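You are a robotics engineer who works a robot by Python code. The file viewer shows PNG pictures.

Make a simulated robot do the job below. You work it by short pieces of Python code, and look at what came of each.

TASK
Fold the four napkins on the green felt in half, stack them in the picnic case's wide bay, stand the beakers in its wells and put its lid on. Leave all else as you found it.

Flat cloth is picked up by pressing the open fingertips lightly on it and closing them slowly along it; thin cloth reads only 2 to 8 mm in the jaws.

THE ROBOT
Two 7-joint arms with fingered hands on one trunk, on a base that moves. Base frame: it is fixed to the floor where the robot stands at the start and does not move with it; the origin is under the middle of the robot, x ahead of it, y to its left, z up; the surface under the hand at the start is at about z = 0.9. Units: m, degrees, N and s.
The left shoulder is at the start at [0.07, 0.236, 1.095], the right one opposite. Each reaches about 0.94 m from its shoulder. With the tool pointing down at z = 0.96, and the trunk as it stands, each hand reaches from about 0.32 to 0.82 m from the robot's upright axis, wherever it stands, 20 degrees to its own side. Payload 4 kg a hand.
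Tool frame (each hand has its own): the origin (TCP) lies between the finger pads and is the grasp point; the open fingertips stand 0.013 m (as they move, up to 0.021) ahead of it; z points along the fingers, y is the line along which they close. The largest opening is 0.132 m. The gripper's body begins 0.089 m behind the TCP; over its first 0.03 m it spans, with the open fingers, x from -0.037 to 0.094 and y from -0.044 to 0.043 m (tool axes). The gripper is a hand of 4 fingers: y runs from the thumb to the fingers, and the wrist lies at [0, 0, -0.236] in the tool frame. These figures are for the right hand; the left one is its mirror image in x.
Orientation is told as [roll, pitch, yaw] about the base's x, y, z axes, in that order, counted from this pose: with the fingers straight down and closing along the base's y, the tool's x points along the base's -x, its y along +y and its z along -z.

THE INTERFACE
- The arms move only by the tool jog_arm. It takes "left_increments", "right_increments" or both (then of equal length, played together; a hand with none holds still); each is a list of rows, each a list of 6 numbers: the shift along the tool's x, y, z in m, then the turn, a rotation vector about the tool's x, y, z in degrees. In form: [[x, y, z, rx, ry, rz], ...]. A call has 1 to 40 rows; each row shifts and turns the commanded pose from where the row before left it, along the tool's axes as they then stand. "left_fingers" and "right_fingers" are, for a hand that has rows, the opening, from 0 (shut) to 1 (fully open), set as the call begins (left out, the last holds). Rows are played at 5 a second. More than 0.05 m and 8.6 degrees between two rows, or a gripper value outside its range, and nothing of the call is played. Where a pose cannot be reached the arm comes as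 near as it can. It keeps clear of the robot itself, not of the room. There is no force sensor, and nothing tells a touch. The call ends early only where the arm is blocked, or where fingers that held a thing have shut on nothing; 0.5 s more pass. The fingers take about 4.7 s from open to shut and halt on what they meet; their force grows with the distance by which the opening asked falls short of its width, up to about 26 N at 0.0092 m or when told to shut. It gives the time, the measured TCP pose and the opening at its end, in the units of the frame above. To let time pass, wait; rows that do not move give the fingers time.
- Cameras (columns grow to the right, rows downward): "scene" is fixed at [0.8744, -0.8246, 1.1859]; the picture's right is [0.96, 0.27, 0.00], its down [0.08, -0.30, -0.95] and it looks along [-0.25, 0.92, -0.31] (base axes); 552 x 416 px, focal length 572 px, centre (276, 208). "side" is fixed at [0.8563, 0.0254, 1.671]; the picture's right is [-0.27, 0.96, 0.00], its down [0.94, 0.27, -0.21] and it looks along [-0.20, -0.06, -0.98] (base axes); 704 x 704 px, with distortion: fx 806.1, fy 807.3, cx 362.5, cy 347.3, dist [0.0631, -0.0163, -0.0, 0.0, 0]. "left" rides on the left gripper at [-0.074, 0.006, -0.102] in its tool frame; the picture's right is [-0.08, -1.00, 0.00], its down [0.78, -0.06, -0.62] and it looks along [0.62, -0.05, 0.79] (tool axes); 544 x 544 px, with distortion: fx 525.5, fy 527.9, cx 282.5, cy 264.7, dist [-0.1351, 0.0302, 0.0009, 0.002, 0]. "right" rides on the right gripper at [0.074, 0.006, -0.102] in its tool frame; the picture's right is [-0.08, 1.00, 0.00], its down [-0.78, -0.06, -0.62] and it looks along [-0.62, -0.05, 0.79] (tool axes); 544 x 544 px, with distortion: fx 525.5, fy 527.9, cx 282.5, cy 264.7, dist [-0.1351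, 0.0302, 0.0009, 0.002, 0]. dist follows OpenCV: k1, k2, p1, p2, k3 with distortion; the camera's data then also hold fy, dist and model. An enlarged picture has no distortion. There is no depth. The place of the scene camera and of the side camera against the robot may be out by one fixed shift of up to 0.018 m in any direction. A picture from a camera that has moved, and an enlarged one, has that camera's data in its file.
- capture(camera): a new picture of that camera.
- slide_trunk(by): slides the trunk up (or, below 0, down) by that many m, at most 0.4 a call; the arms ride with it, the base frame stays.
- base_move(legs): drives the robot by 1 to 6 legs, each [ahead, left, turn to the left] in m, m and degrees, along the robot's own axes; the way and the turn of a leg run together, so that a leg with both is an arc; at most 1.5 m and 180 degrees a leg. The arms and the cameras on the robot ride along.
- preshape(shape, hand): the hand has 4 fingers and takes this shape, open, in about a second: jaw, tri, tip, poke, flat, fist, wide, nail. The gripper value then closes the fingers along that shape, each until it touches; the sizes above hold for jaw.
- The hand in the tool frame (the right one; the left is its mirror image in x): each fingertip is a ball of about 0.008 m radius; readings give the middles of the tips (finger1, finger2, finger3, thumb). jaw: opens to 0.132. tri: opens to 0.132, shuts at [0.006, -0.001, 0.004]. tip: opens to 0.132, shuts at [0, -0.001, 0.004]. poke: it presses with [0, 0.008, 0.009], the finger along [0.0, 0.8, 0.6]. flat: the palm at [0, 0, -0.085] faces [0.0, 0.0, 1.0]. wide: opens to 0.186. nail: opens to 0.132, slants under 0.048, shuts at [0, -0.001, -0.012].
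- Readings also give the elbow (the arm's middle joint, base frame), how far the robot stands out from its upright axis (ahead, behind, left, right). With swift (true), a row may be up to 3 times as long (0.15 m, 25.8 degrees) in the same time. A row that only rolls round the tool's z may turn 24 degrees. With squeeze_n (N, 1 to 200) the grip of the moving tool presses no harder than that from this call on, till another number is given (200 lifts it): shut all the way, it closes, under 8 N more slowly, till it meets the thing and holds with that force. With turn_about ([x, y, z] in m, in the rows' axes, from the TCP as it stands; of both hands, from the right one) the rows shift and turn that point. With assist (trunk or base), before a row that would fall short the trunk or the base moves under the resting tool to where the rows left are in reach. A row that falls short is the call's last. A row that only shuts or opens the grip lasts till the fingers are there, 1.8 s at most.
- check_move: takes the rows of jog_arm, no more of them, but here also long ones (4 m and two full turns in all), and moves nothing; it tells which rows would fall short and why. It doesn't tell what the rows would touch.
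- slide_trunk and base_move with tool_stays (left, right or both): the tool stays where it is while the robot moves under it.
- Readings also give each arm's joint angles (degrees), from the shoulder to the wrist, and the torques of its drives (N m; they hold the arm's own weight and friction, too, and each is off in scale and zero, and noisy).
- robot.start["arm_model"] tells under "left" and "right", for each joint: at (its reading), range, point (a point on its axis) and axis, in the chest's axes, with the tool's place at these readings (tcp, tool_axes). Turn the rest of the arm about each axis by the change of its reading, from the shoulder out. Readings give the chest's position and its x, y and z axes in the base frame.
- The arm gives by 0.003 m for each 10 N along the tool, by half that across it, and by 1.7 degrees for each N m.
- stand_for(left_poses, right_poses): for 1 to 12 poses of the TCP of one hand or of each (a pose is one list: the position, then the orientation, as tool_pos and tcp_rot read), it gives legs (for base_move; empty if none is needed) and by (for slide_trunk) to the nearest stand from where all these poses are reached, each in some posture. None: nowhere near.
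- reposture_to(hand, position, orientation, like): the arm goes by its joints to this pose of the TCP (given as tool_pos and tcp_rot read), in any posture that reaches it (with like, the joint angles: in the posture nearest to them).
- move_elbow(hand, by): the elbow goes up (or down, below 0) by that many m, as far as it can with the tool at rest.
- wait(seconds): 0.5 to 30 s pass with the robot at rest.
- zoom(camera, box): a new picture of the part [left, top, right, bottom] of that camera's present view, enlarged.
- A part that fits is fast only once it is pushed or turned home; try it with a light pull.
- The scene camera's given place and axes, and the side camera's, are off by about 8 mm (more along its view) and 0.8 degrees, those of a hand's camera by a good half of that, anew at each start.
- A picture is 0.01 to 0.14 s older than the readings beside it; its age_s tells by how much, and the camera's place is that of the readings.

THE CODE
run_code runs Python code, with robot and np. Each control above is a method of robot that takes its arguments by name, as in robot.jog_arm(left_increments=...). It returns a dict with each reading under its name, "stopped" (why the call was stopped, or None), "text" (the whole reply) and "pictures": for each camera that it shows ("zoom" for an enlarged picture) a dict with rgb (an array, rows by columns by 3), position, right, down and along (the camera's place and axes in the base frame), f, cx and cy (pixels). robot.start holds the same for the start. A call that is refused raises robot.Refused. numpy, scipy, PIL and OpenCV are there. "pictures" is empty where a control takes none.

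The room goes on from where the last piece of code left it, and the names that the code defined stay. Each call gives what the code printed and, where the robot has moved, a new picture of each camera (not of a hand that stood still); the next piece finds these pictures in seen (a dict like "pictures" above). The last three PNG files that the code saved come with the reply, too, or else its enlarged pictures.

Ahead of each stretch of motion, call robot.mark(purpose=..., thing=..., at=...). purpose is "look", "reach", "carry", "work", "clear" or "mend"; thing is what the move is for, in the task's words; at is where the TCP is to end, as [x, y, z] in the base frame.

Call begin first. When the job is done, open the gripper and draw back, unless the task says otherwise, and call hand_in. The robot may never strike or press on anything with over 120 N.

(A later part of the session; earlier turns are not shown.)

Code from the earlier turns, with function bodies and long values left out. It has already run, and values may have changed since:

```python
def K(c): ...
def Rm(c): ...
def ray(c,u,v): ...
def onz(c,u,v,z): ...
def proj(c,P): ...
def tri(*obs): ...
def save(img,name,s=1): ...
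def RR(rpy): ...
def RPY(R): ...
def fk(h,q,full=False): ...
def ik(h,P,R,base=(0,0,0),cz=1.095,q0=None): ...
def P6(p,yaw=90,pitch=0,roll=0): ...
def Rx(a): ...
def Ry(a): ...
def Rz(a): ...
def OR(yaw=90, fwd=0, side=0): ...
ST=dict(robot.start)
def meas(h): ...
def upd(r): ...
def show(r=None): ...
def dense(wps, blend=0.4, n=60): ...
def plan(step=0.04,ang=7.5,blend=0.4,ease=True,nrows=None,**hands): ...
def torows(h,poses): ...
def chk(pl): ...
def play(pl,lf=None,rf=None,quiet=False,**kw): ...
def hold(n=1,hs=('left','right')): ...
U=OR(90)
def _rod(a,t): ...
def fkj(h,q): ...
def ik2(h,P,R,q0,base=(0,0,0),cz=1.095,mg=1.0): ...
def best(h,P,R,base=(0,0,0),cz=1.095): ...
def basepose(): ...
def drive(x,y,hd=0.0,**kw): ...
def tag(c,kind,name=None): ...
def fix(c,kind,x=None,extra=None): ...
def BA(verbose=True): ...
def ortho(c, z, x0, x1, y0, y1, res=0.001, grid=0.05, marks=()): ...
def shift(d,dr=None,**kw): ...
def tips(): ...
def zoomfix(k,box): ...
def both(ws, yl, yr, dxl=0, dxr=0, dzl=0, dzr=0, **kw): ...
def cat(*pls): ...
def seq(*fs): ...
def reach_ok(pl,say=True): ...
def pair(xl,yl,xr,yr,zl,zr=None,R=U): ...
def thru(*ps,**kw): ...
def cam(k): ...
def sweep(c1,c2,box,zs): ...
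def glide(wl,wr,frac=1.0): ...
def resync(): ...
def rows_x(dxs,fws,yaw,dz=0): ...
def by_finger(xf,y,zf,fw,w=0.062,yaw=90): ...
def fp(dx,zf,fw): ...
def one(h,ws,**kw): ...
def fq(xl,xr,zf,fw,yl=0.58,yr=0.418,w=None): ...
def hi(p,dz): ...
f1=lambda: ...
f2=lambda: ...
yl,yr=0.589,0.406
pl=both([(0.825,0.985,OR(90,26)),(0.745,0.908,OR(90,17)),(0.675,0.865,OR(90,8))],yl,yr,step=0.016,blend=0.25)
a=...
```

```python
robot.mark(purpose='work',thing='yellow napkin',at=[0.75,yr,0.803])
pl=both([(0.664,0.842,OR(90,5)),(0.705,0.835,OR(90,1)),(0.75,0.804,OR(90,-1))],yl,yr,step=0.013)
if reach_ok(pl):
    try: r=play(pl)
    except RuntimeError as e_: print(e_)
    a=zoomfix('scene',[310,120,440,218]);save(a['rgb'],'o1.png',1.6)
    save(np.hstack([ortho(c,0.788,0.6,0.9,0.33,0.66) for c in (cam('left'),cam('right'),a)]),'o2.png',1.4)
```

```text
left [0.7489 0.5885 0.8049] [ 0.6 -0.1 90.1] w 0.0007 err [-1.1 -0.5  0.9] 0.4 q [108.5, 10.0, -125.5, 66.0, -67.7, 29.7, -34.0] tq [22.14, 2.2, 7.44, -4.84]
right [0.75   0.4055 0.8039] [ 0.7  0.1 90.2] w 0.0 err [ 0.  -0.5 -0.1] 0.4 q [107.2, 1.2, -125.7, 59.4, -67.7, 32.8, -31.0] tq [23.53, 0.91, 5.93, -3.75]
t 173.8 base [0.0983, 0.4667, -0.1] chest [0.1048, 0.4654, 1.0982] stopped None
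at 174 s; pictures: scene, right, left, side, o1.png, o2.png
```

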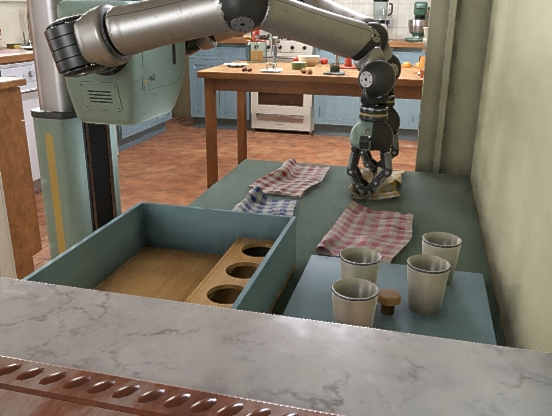

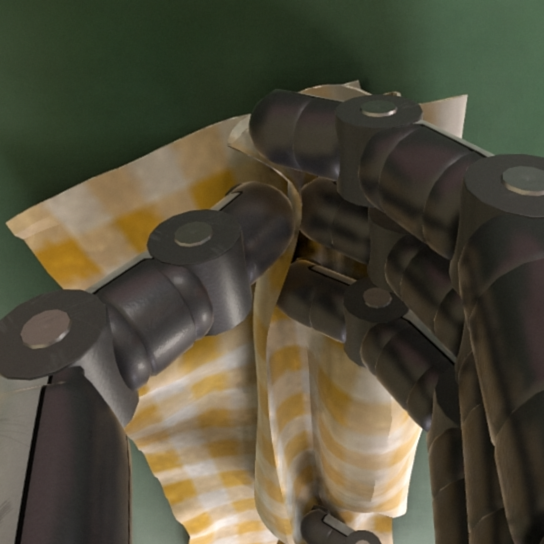

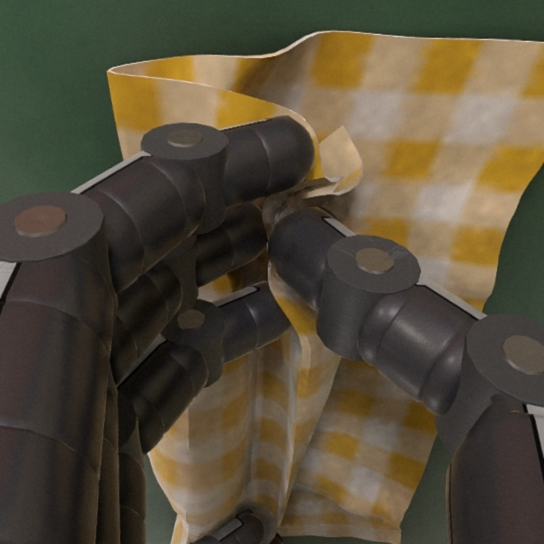

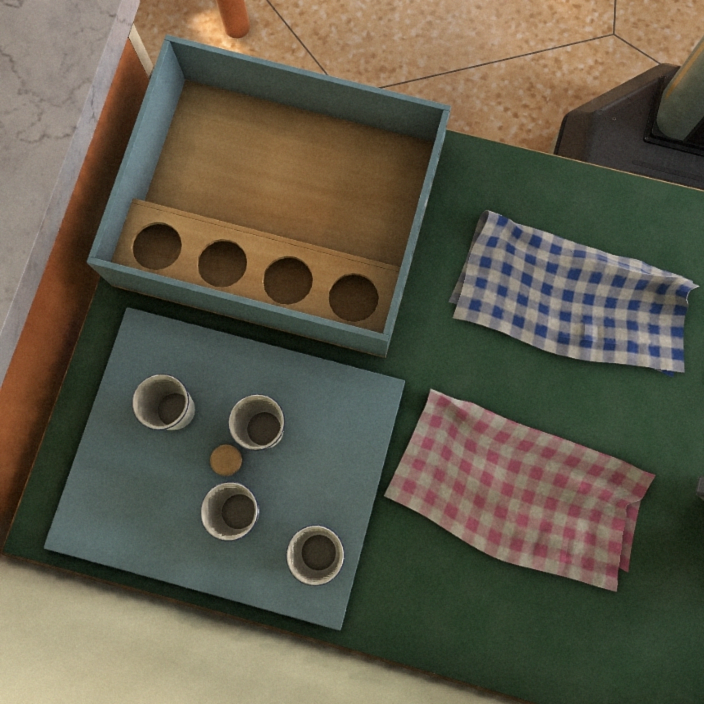

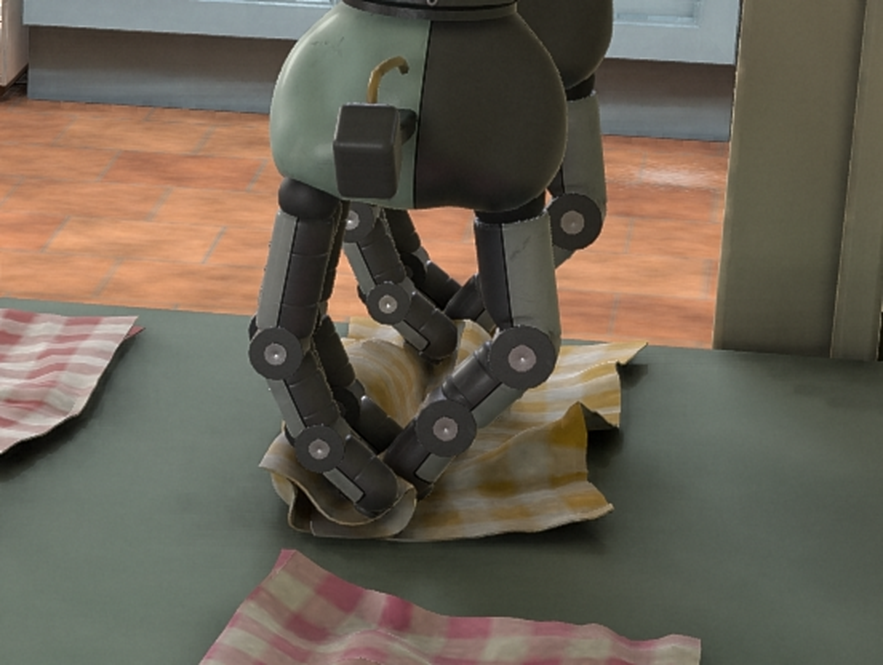

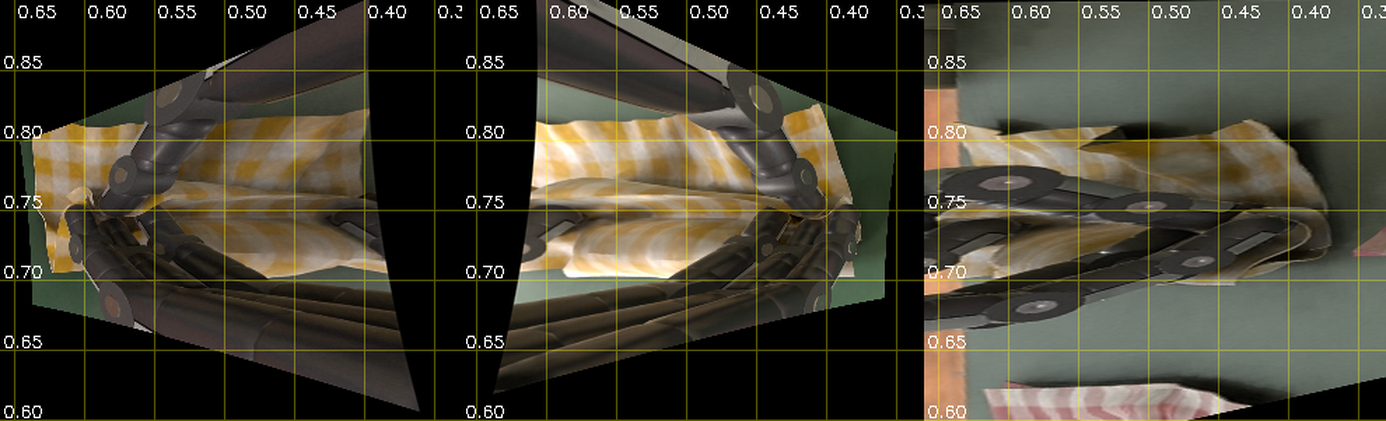

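```python
pl=both([(0.752,0.835,OR(90,15)),(0.768,0.842,OR(90,38))],yl,yr,step=0.013,ang=6)
if reach_ok(pl):
    try: r=play(pl)
    except RuntimeError as e_: print(e_)
    a=zoomfix('scene',[310,120,440,218]);save(a['rgb'],'o1.png',1.6)
```

```text
left [0.7668 0.5893 0.8421] [-38.2   0.2  90. ] w 0.0007 err [-1.2  0.3  0.1] 0.3 q [115.1, 24.9, -123.8, 104.8, -53.8, -21.2, -13.3] tq [18.01, 0.39, 9.02, -3.5]
right [0.7672 0.4059 0.841 ] [-38.1   0.   90.2] w 0.0 err [-0.8 -0.1 -1. ] 0.2 q [114.6, 14.5, -122.9, 99.9, -55.8, -19.0, -6.6] tq [21.3, -0.16, 7.74, -3.07]
t 176.0 base [0.0983, 0.4667, -0.1] chest [0.1045, 0.4654, 1.0971] stopped None
at 176 s; pictures: scene, right, left, side, o1.png
```

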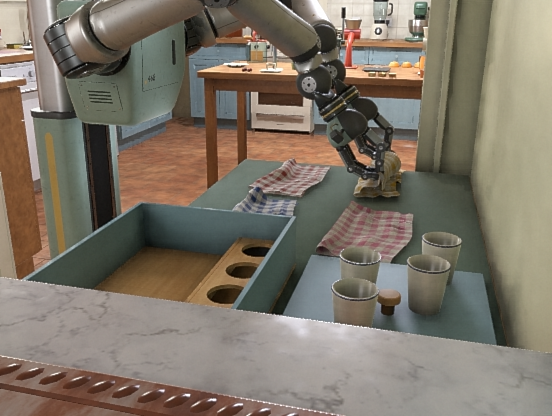

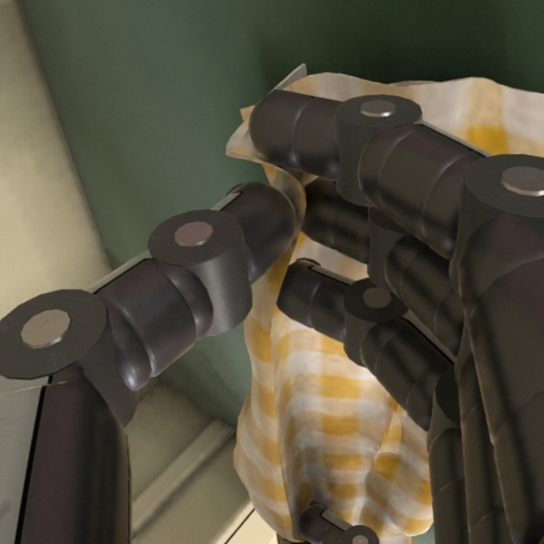

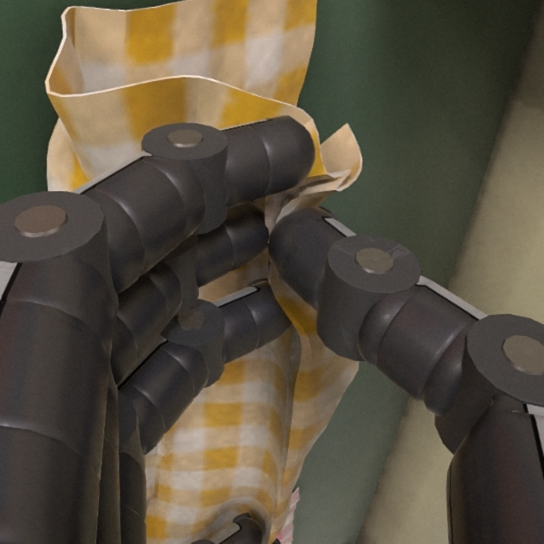

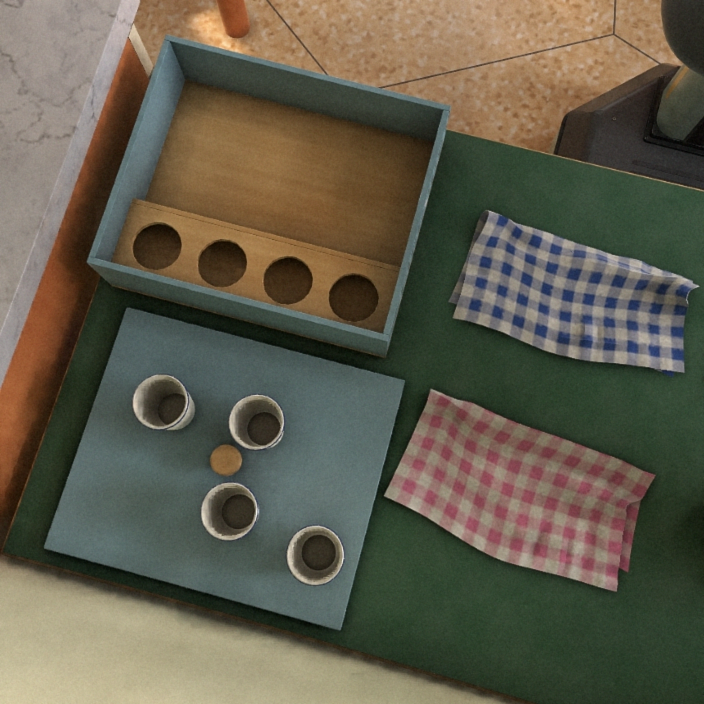

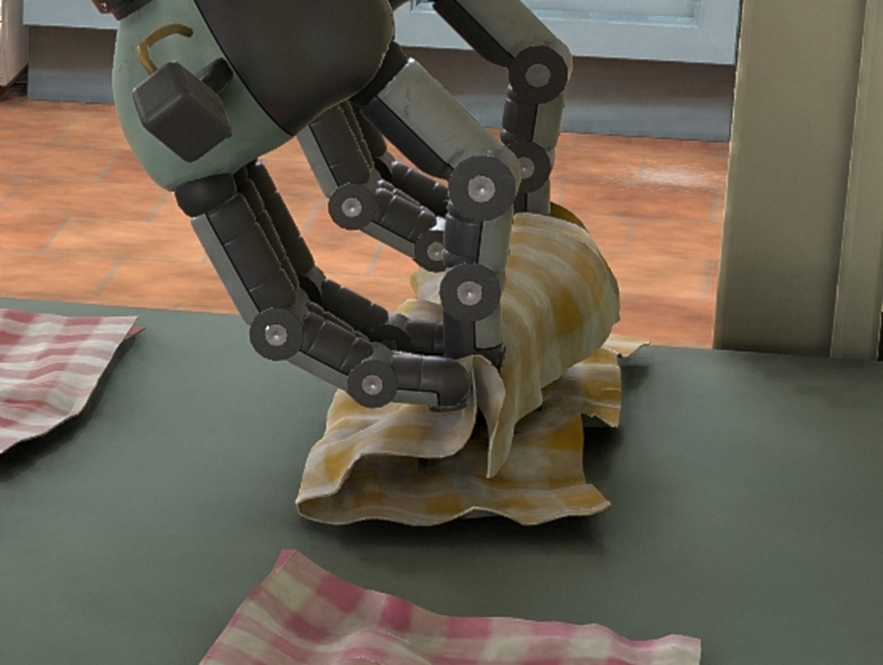

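```python
pl=both([(0.764,0.826,OR(90,38)),(0.738,0.809,OR(90,34))],yl,yr,step=0.009,ang=6)
if reach_ok(pl):
    try: r=play(pl)
    except RuntimeError as e_: print(e_)
    a=zoomfix('scene',[310,120,440,218]);save(a['rgb'],'o1.png',1.6)
```

```text
left [0.7361 0.5888 0.8083] [-34.   0.  90.] w 0.0003 err [-1.9 -0.2 -0.7] 0.0 q [113.4, 24.7, -125.0, 107.5, -54.1, -20.6, -10.8] tq [17.47, 1.28, 9.37, -4.02]
right [0.7377 0.4056 0.808 ] [-34.2  -0.3  89.8] w 0.0 err [-0.3 -0.4 -1. ] 0.4 q [112.7, 14.3, -123.7, 102.6, -56.0, -18.7, -3.7] tq [19.51, 0.52, 6.69, -1.71]
t 177.8 base [0.0983, 0.4667, -0.1] chest [0.1044, 0.4653, 1.0971] stopped None
at 178 s; pictures: scene, right, left, side, o1.png
```

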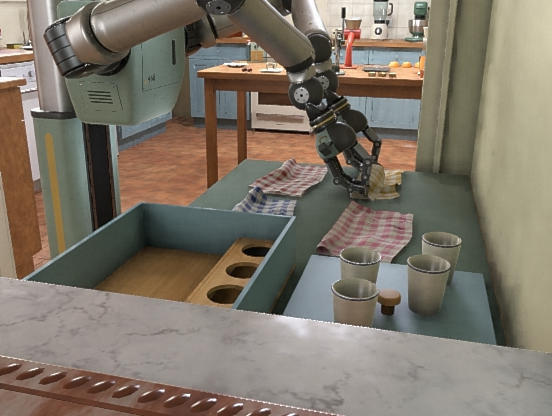

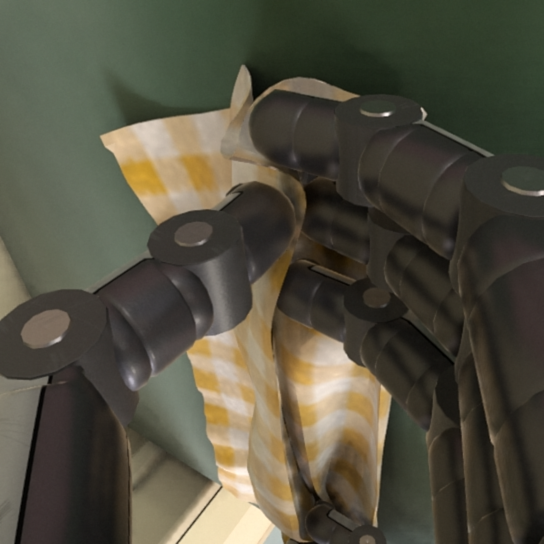

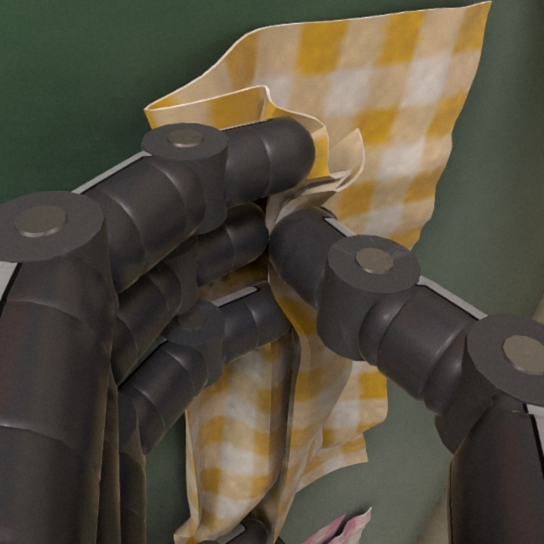

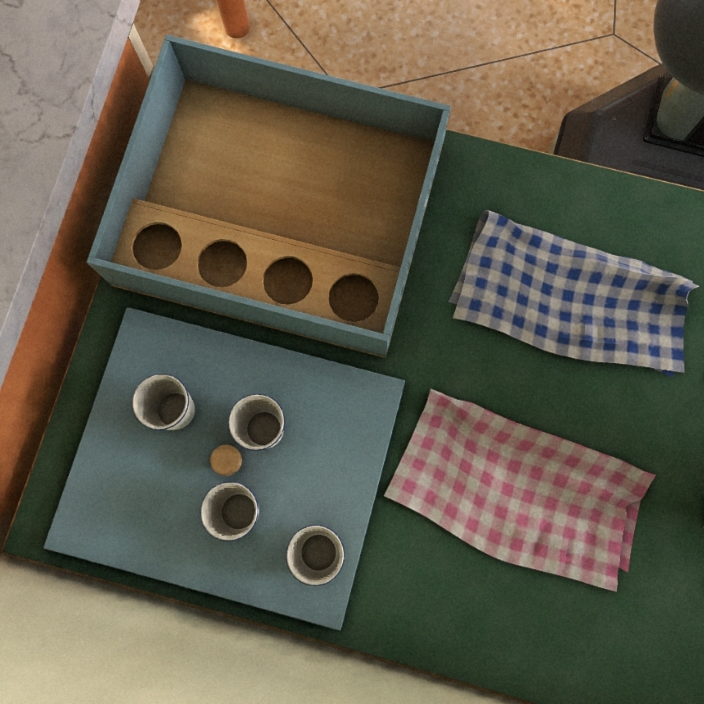

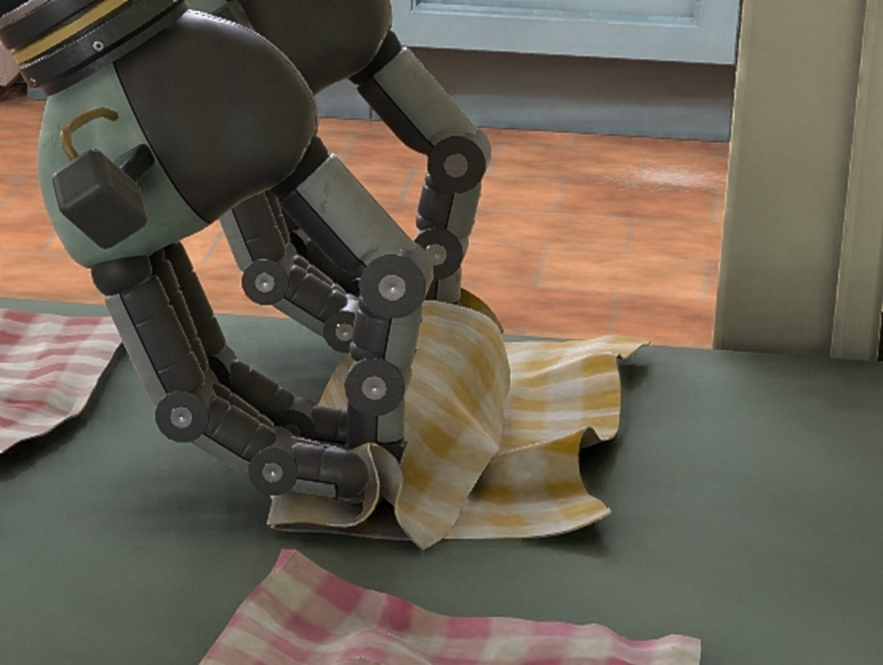

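```python
pl=both([(0.712,0.812,OR(90,28))],yl,yr,step=0.007,ang=6)
if reach_ok(pl):
    try: r=play(pl)
    except RuntimeError as e_: print(e_)
    a=zoomfix('scene',[310,120,440,218]);save(a['rgb'],'o1.png',1.6)
    save(np.hstack([ortho(c,0.788,0.6,0.9,0.33,0.66) for c in (cam('left'),cam('right'),a)]),'o2.png',1.4)
```

```text
left [0.7104 0.5894 0.8119] [-28.2   0.2  89.9] w 0.0003 err [-1.6  0.4 -0.1] 0.3 q [114.6, 25.6, -123.3, 109.0, -57.3, -13.9, -9.9] tq [17.75, 0.16, 8.96, -3.83]
right [0.711  0.4054 0.8108] [-28.1  -0.1  89.9] w 0.0 err [-1.  -0.6 -1.2] 0.2 q [113.7, 15.3, -121.6, 103.9, -58.8, -11.9, -3.2] tq [20.28, 0.44, 8.05, -2.24]
t 179.3 base [0.0983, 0.4667, -0.1] chest [0.1043, 0.4654, 1.097] stopped None
at 179 s; pictures: scene, right, left, side, o1.png, o2.png
```

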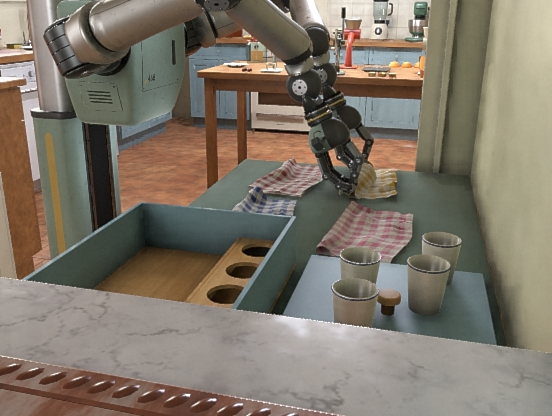

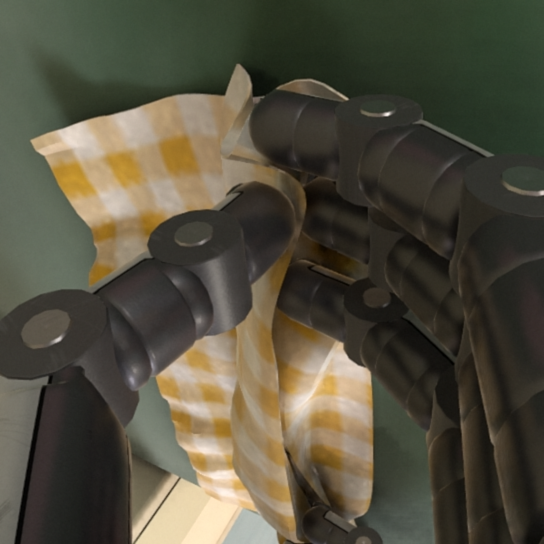

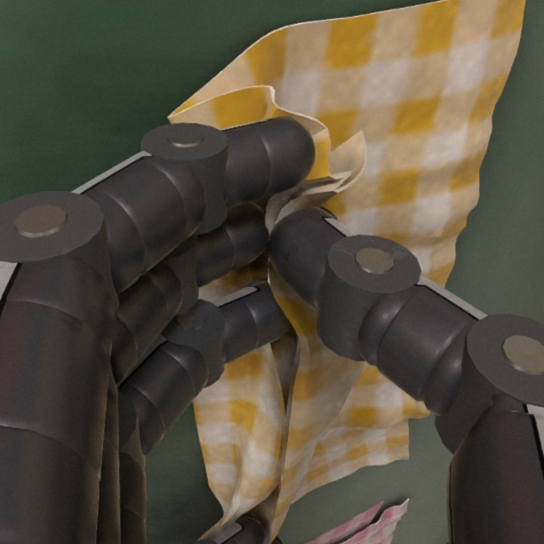

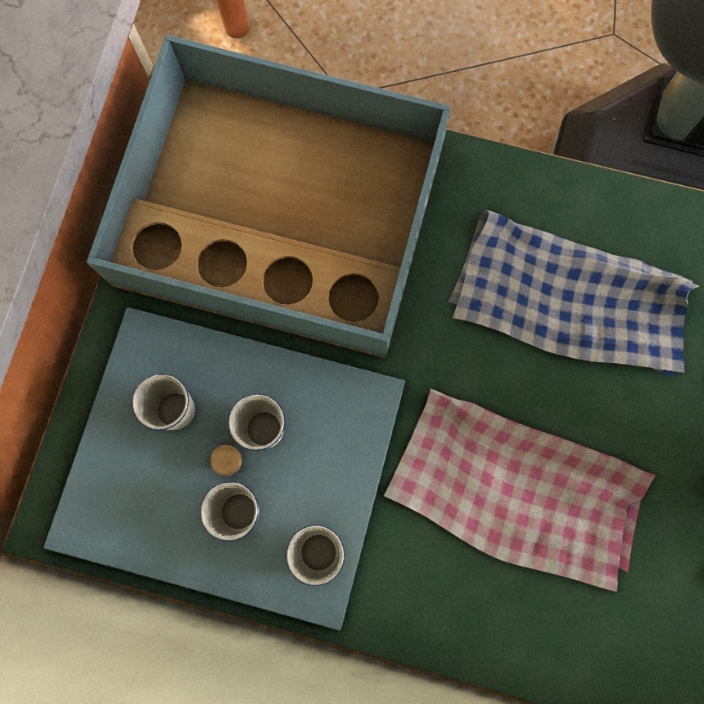

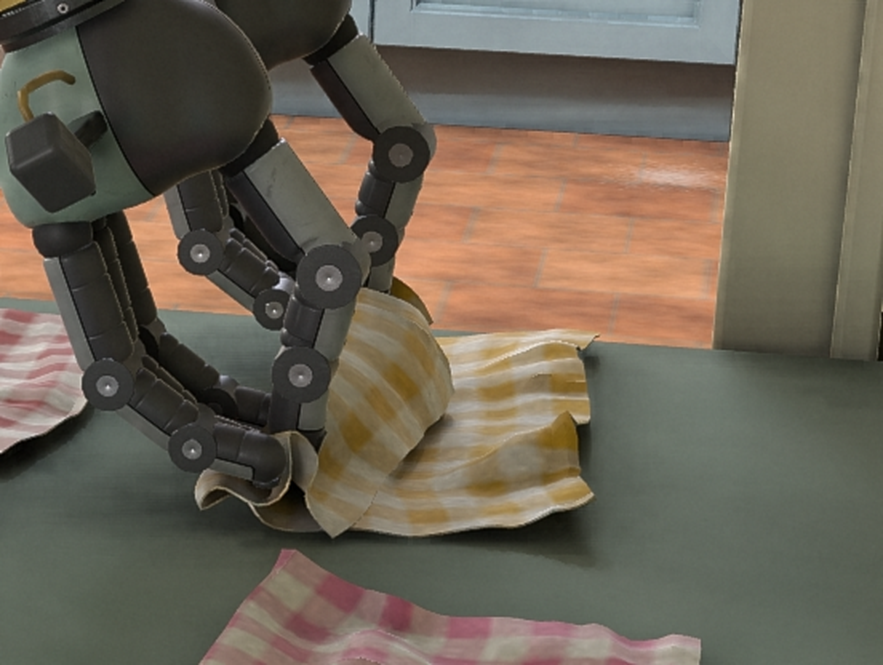

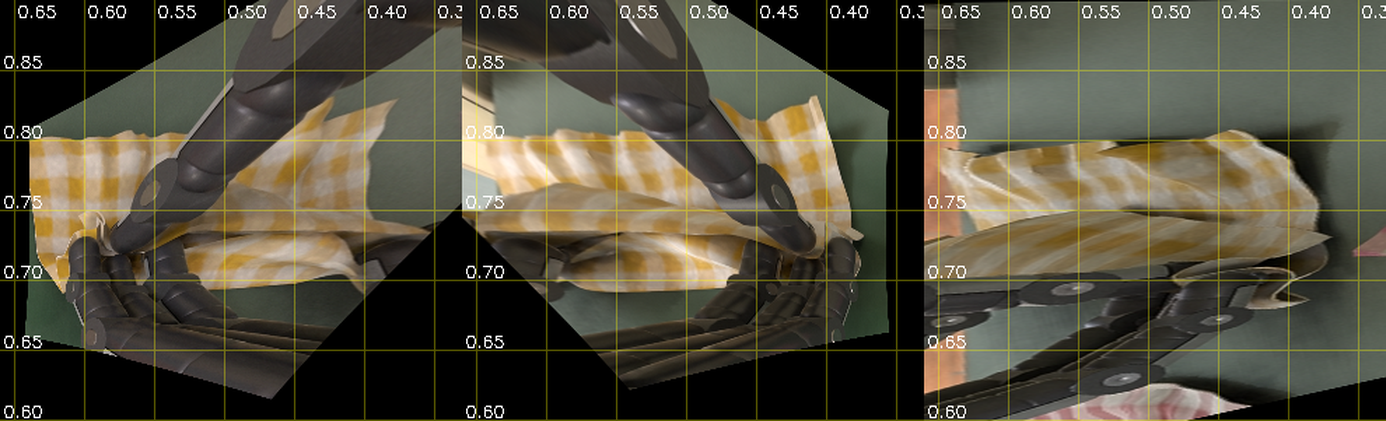

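```python
pl=both([(0.712,0.806,OR(90,10)),(0.712,0.7955,OR(90,-2))],yl,yr,step=0.007,ang=7)
try: r=play(pl)
except RuntimeError as e_: print(e_)
print(ST['left_joint torques'],ST['right_joint torques'])
a=zoomfix('scene',[310,120,440,218]);save(a['rgb'],'o1.png',1.6)
```

```text
left [0.7106 0.588  0.7981] [ 1.7  0.2 89.7] w 0.0007 err [-1.4 -1.   2.6] 0.5 q [109.7, 14.6, -123.5, 77.0, -67.1, 26.2, -28.7] tq [17.71, 1.68, 6.53, -3.71]
right [0.712  0.407  0.7978] [ 1.9 -0.5 90. ] w 0.0 err [0.  1.  2.3] 0.5 q [108.4, 6.2, -122.4, 71.2, -66.9, 28.6, -24.8] tq [18.74, -0.15, 4.37, -2.23]
t 180.9 base [0.0983, 0.4667, -0.1] chest [0.1038, 0.4654, 1.0975] stopped None
[17.71, 1.68, 6.53, -3.71, -0.59, -0.02, 0.01] [18.74, -0.15, 4.37, -2.23, -0.9, 0.28, 0.09]
at 181 s; pictures: scene, right, left, side, o1.png
```

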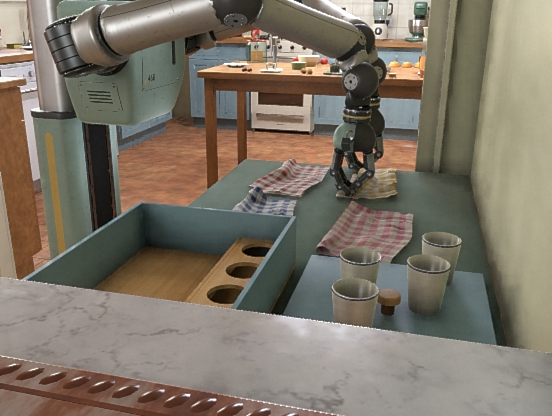

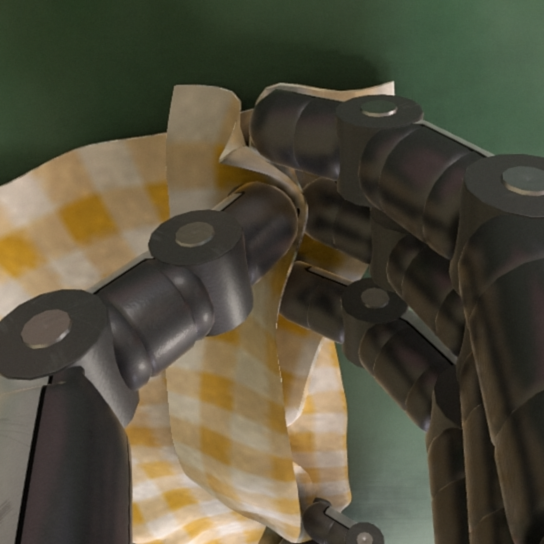

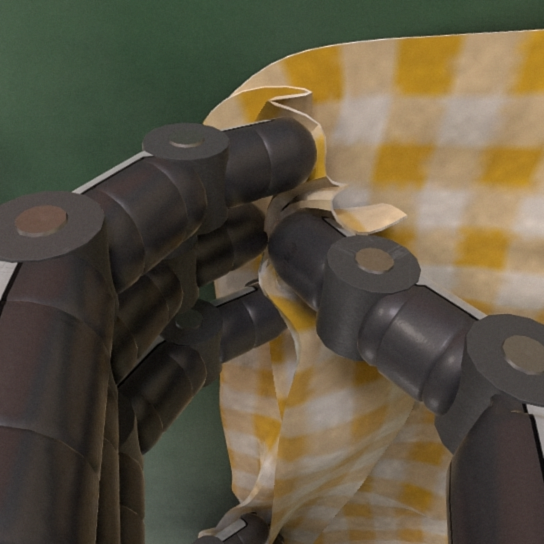

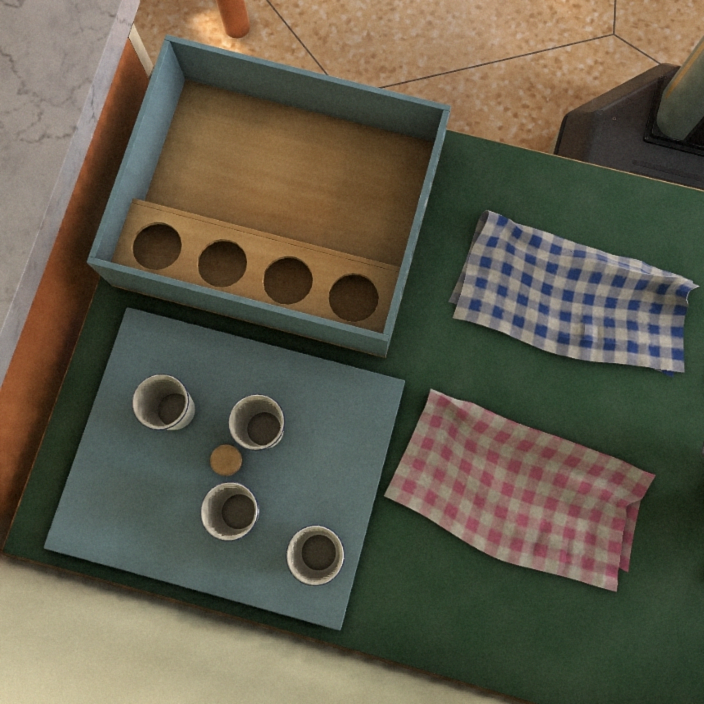

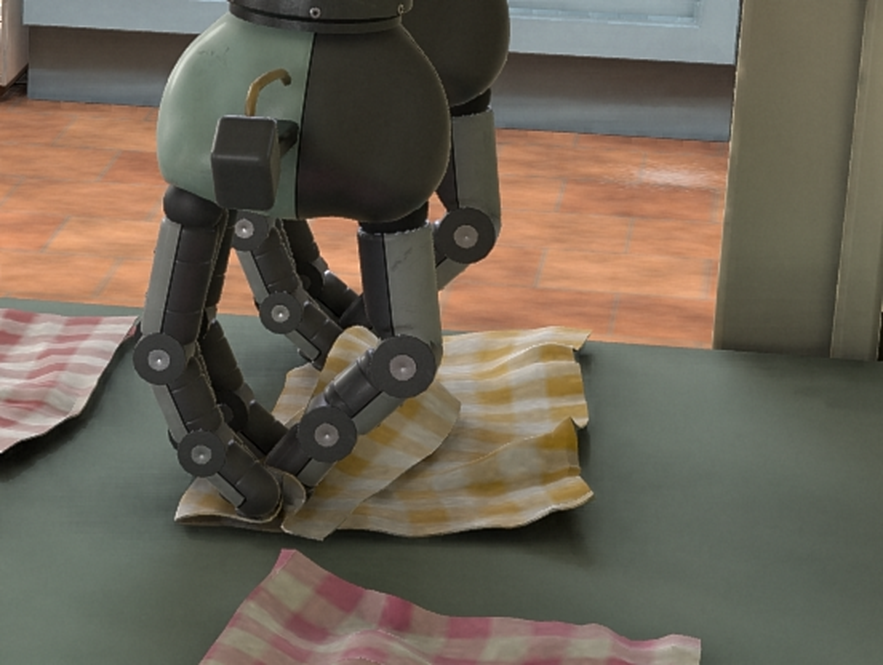

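```python
n=10
pl=rows_x([min(0.0028*(i+1),0.027) for i in range(n)],np.linspace(-4,-2,n),90,-0.0015)
try: r=play(pl,lf=0.054/0.132,rf=0.054/0.132)
except RuntimeError as e_: print(e_)
a=zoomfix('scene',[310,120,440,218]);save(a['rgb'],'o1.png',1.6)
save(np.hstack([ortho(c,0.788,0.6,0.9,0.33,0.66) for c in (cam('left'),cam('right'),a)]),'o2.png',1.4)
```

```text
left [0.7377 0.5887 0.7965] [ 1.9  0.2 90.1] w 0.0531 err [-1.3 -0.3  2.5] 0.2 q [108.1, 10.5, -125.7, 67.5, -67.3, 30.1, -33.1] tq [19.5, 0.81, 7.13, -4.31]
right [0.7392 0.4064 0.7973] [ 1.7 -0.4 90. ] w 0.0436 err [0.2 0.4 3.3] 0.5 q [107.1, 2.2, -125.4, 61.8, -67.0, 32.6, -29.5] tq [19.71, -0.16, 4.53, -2.73]
t 183.3 base [0.0983, 0.4667, -0.1] chest [0.1036, 0.4655, 1.0974] stopped None
at 183 s; pictures: scene, right, left, side, o1.png, o2.png
```

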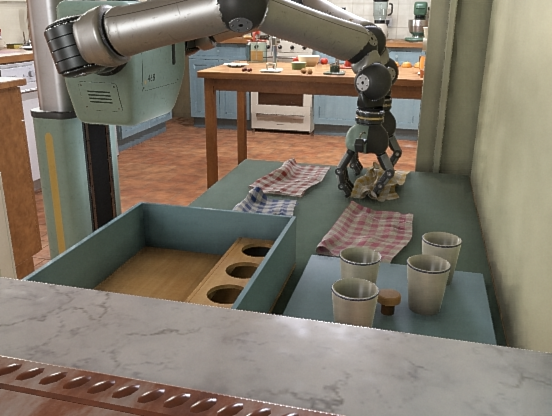

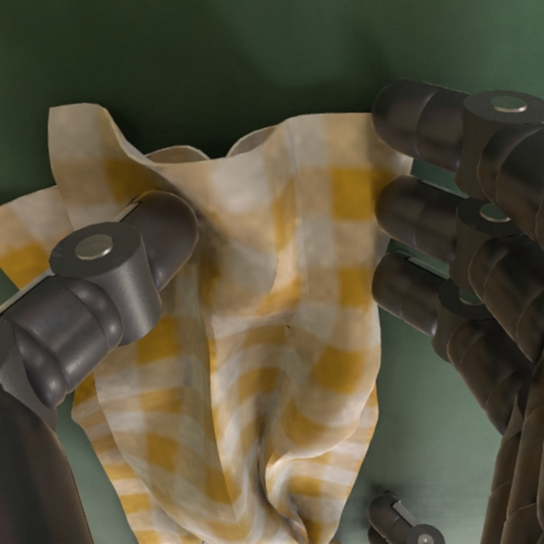

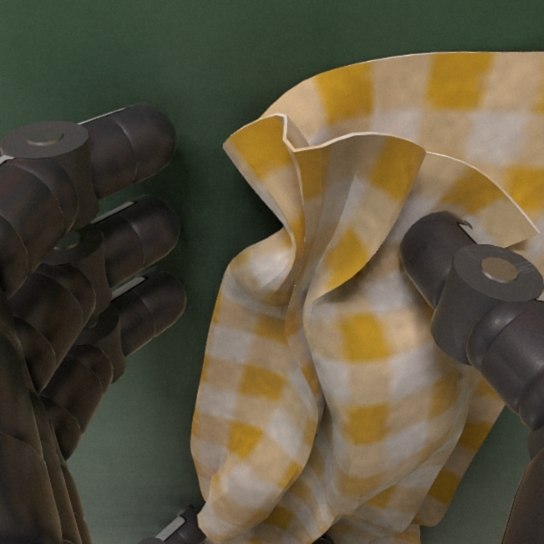

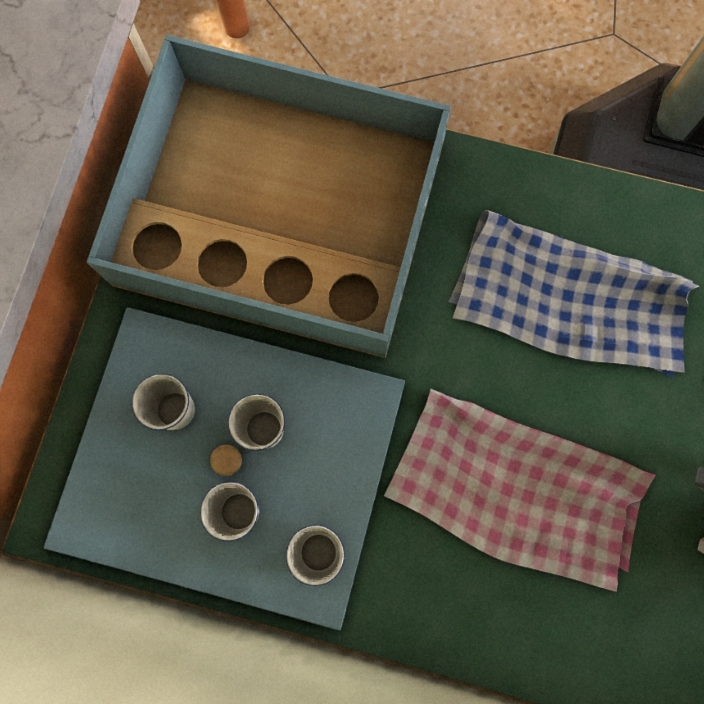

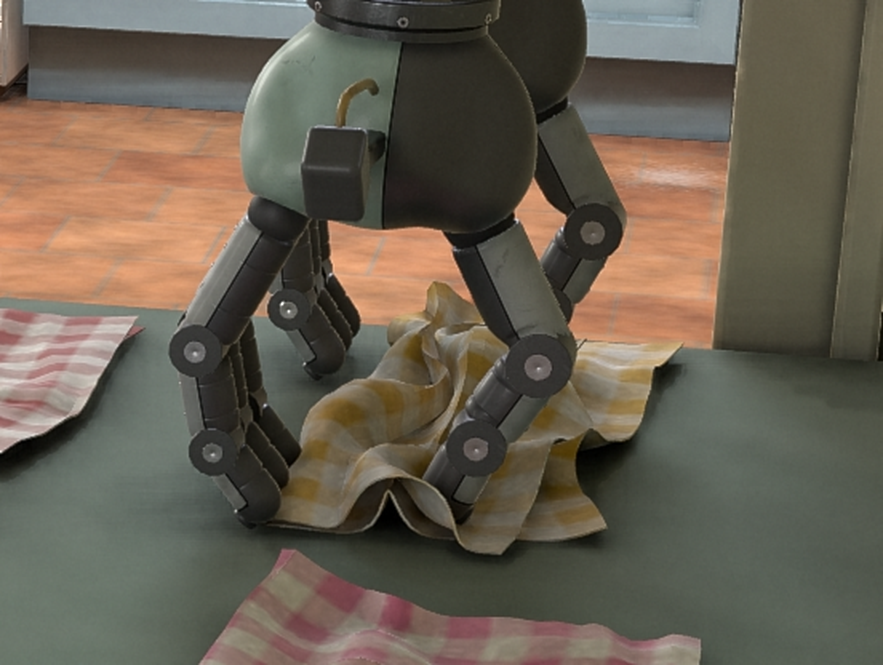

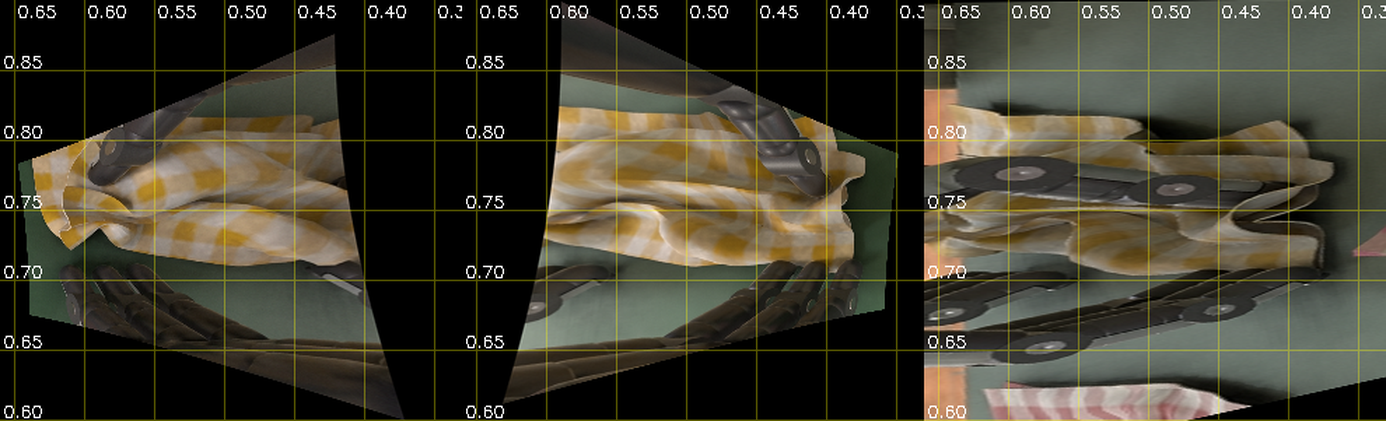

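```python
robot.mark(purpose='mend',thing='yellow napkin',at=[0.755,yr,0.86])
r=play(both([(0.742,0.82,U),(0.755,0.862,U)],yl,yr,step=0.015),lf=0.41,rf=0.41)
cl,cr=cam('left'),cam('right')
a=zoomfix('scene',[335,150,425,218]);save(a['rgb'],'o1.png',1.8)
save(np.hstack([ortho(c,0.79,0.64,0.90,0.33,0.68) for c in (cl,cr)]),'o2.png',2)
```

```text
left [0.7544 0.589  0.8622] [ 0.   0.2 90. ] w 0.0538 err [-0.6  0.   0.2] 0.2 q [114.7, 8.9, -127.2, 65.2, -69.6, 35.6, -35.3] tq [22.29, 2.24, 7.55, -5.18]
right [0.7546 0.4058 0.8618] [ 0.2  0.  90. ] w 0.0531 err [-0.4 -0.2 -0.2] 0.2 q [113.2, 0.1, -127.0, 58.4, -70.1, 38.7, -32.4] tq [23.47, 1.48, 5.52, -4.33]
t 185.2 base [0.0983, 0.4667, -0.1] chest [0.1049, 0.4652, 1.0973] stopped None
at 185 s; pictures: scene, right, left, side, o1.png, o2.png
```

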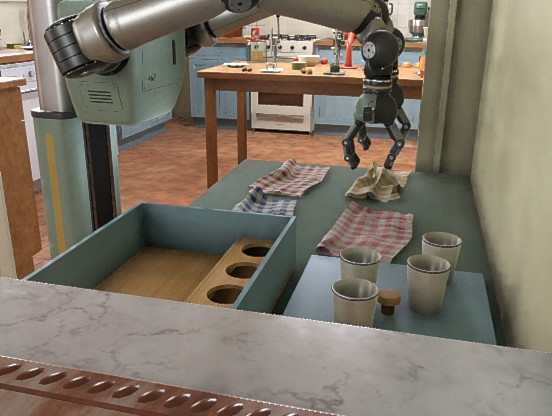

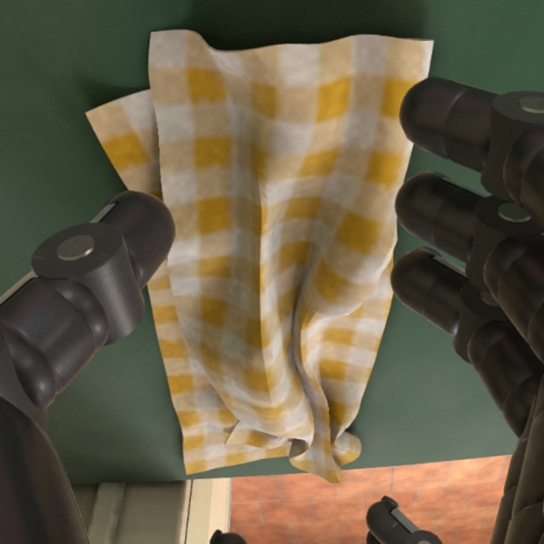

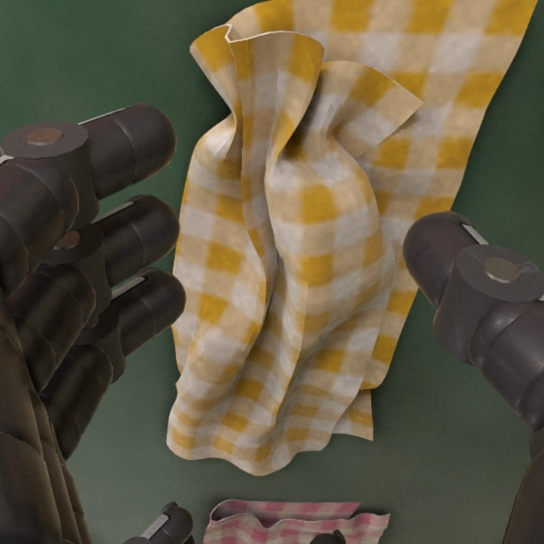

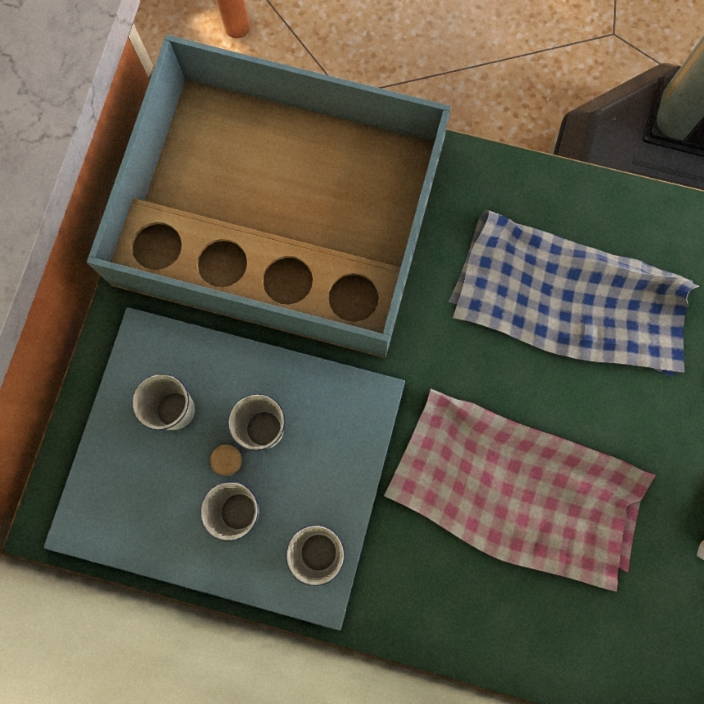

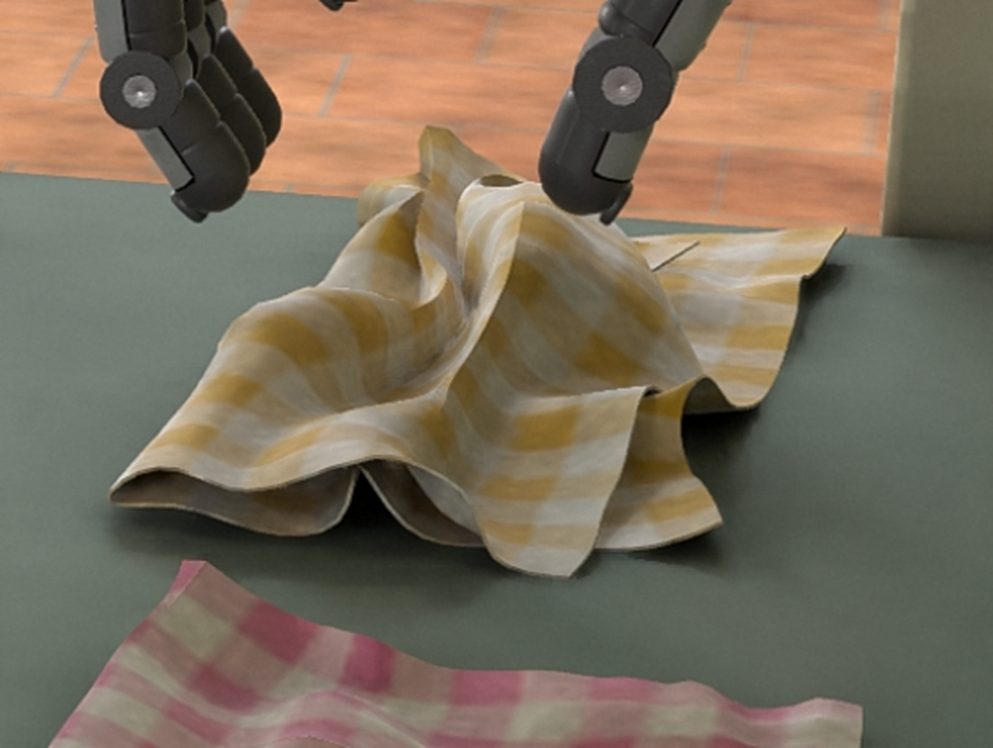

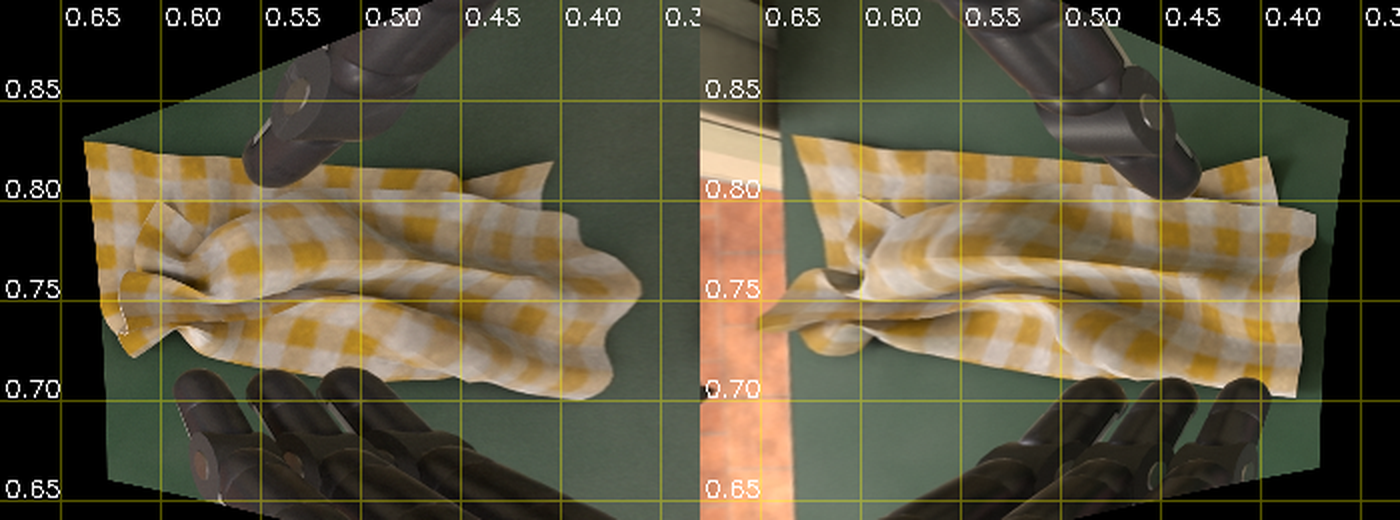

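```python
show()
```

```text
left [0.7544 0.589  0.8622] [ 0.   0.2 90. ] w 0.0538 err [-0.6  0.   0.2] 0.2 q [114.7, 8.9, -127.2, 65.2, -69.6, 35.6, -35.3] tq [22.29, 2.24, 7.55, -5.18]
right [0.7546 0.4058 0.8618] [ 0.2  0.  90. ] w 0.0531 err [-0.4 -0.2 -0.2] 0.2 q [113.2, 0.1, -127.0, 58.4, -70.1, 38.7, -32.4] tq [23.47, 1.48, 5.52, -4.33]
t 185.2 base [0.0983, 0.4667, -0.1] chest [0.1049, 0.4652, 1.0973] stopped None
at 185 s; pictures: none, as the robot has not moved
```

```python
cs=cam('side'); cc=cam('scene'); cl=cam('left'); cr=cam('right')
save(cs['rgb'],'side.png',1.4)
save(np.hstack([cl['rgb'],cr['rgb']]),'hands.png',1.3)
save(cc['rgb'],'scene.png',2)
```

```text
at 185 s; pictures: side.png, hands.png, scene.png
```

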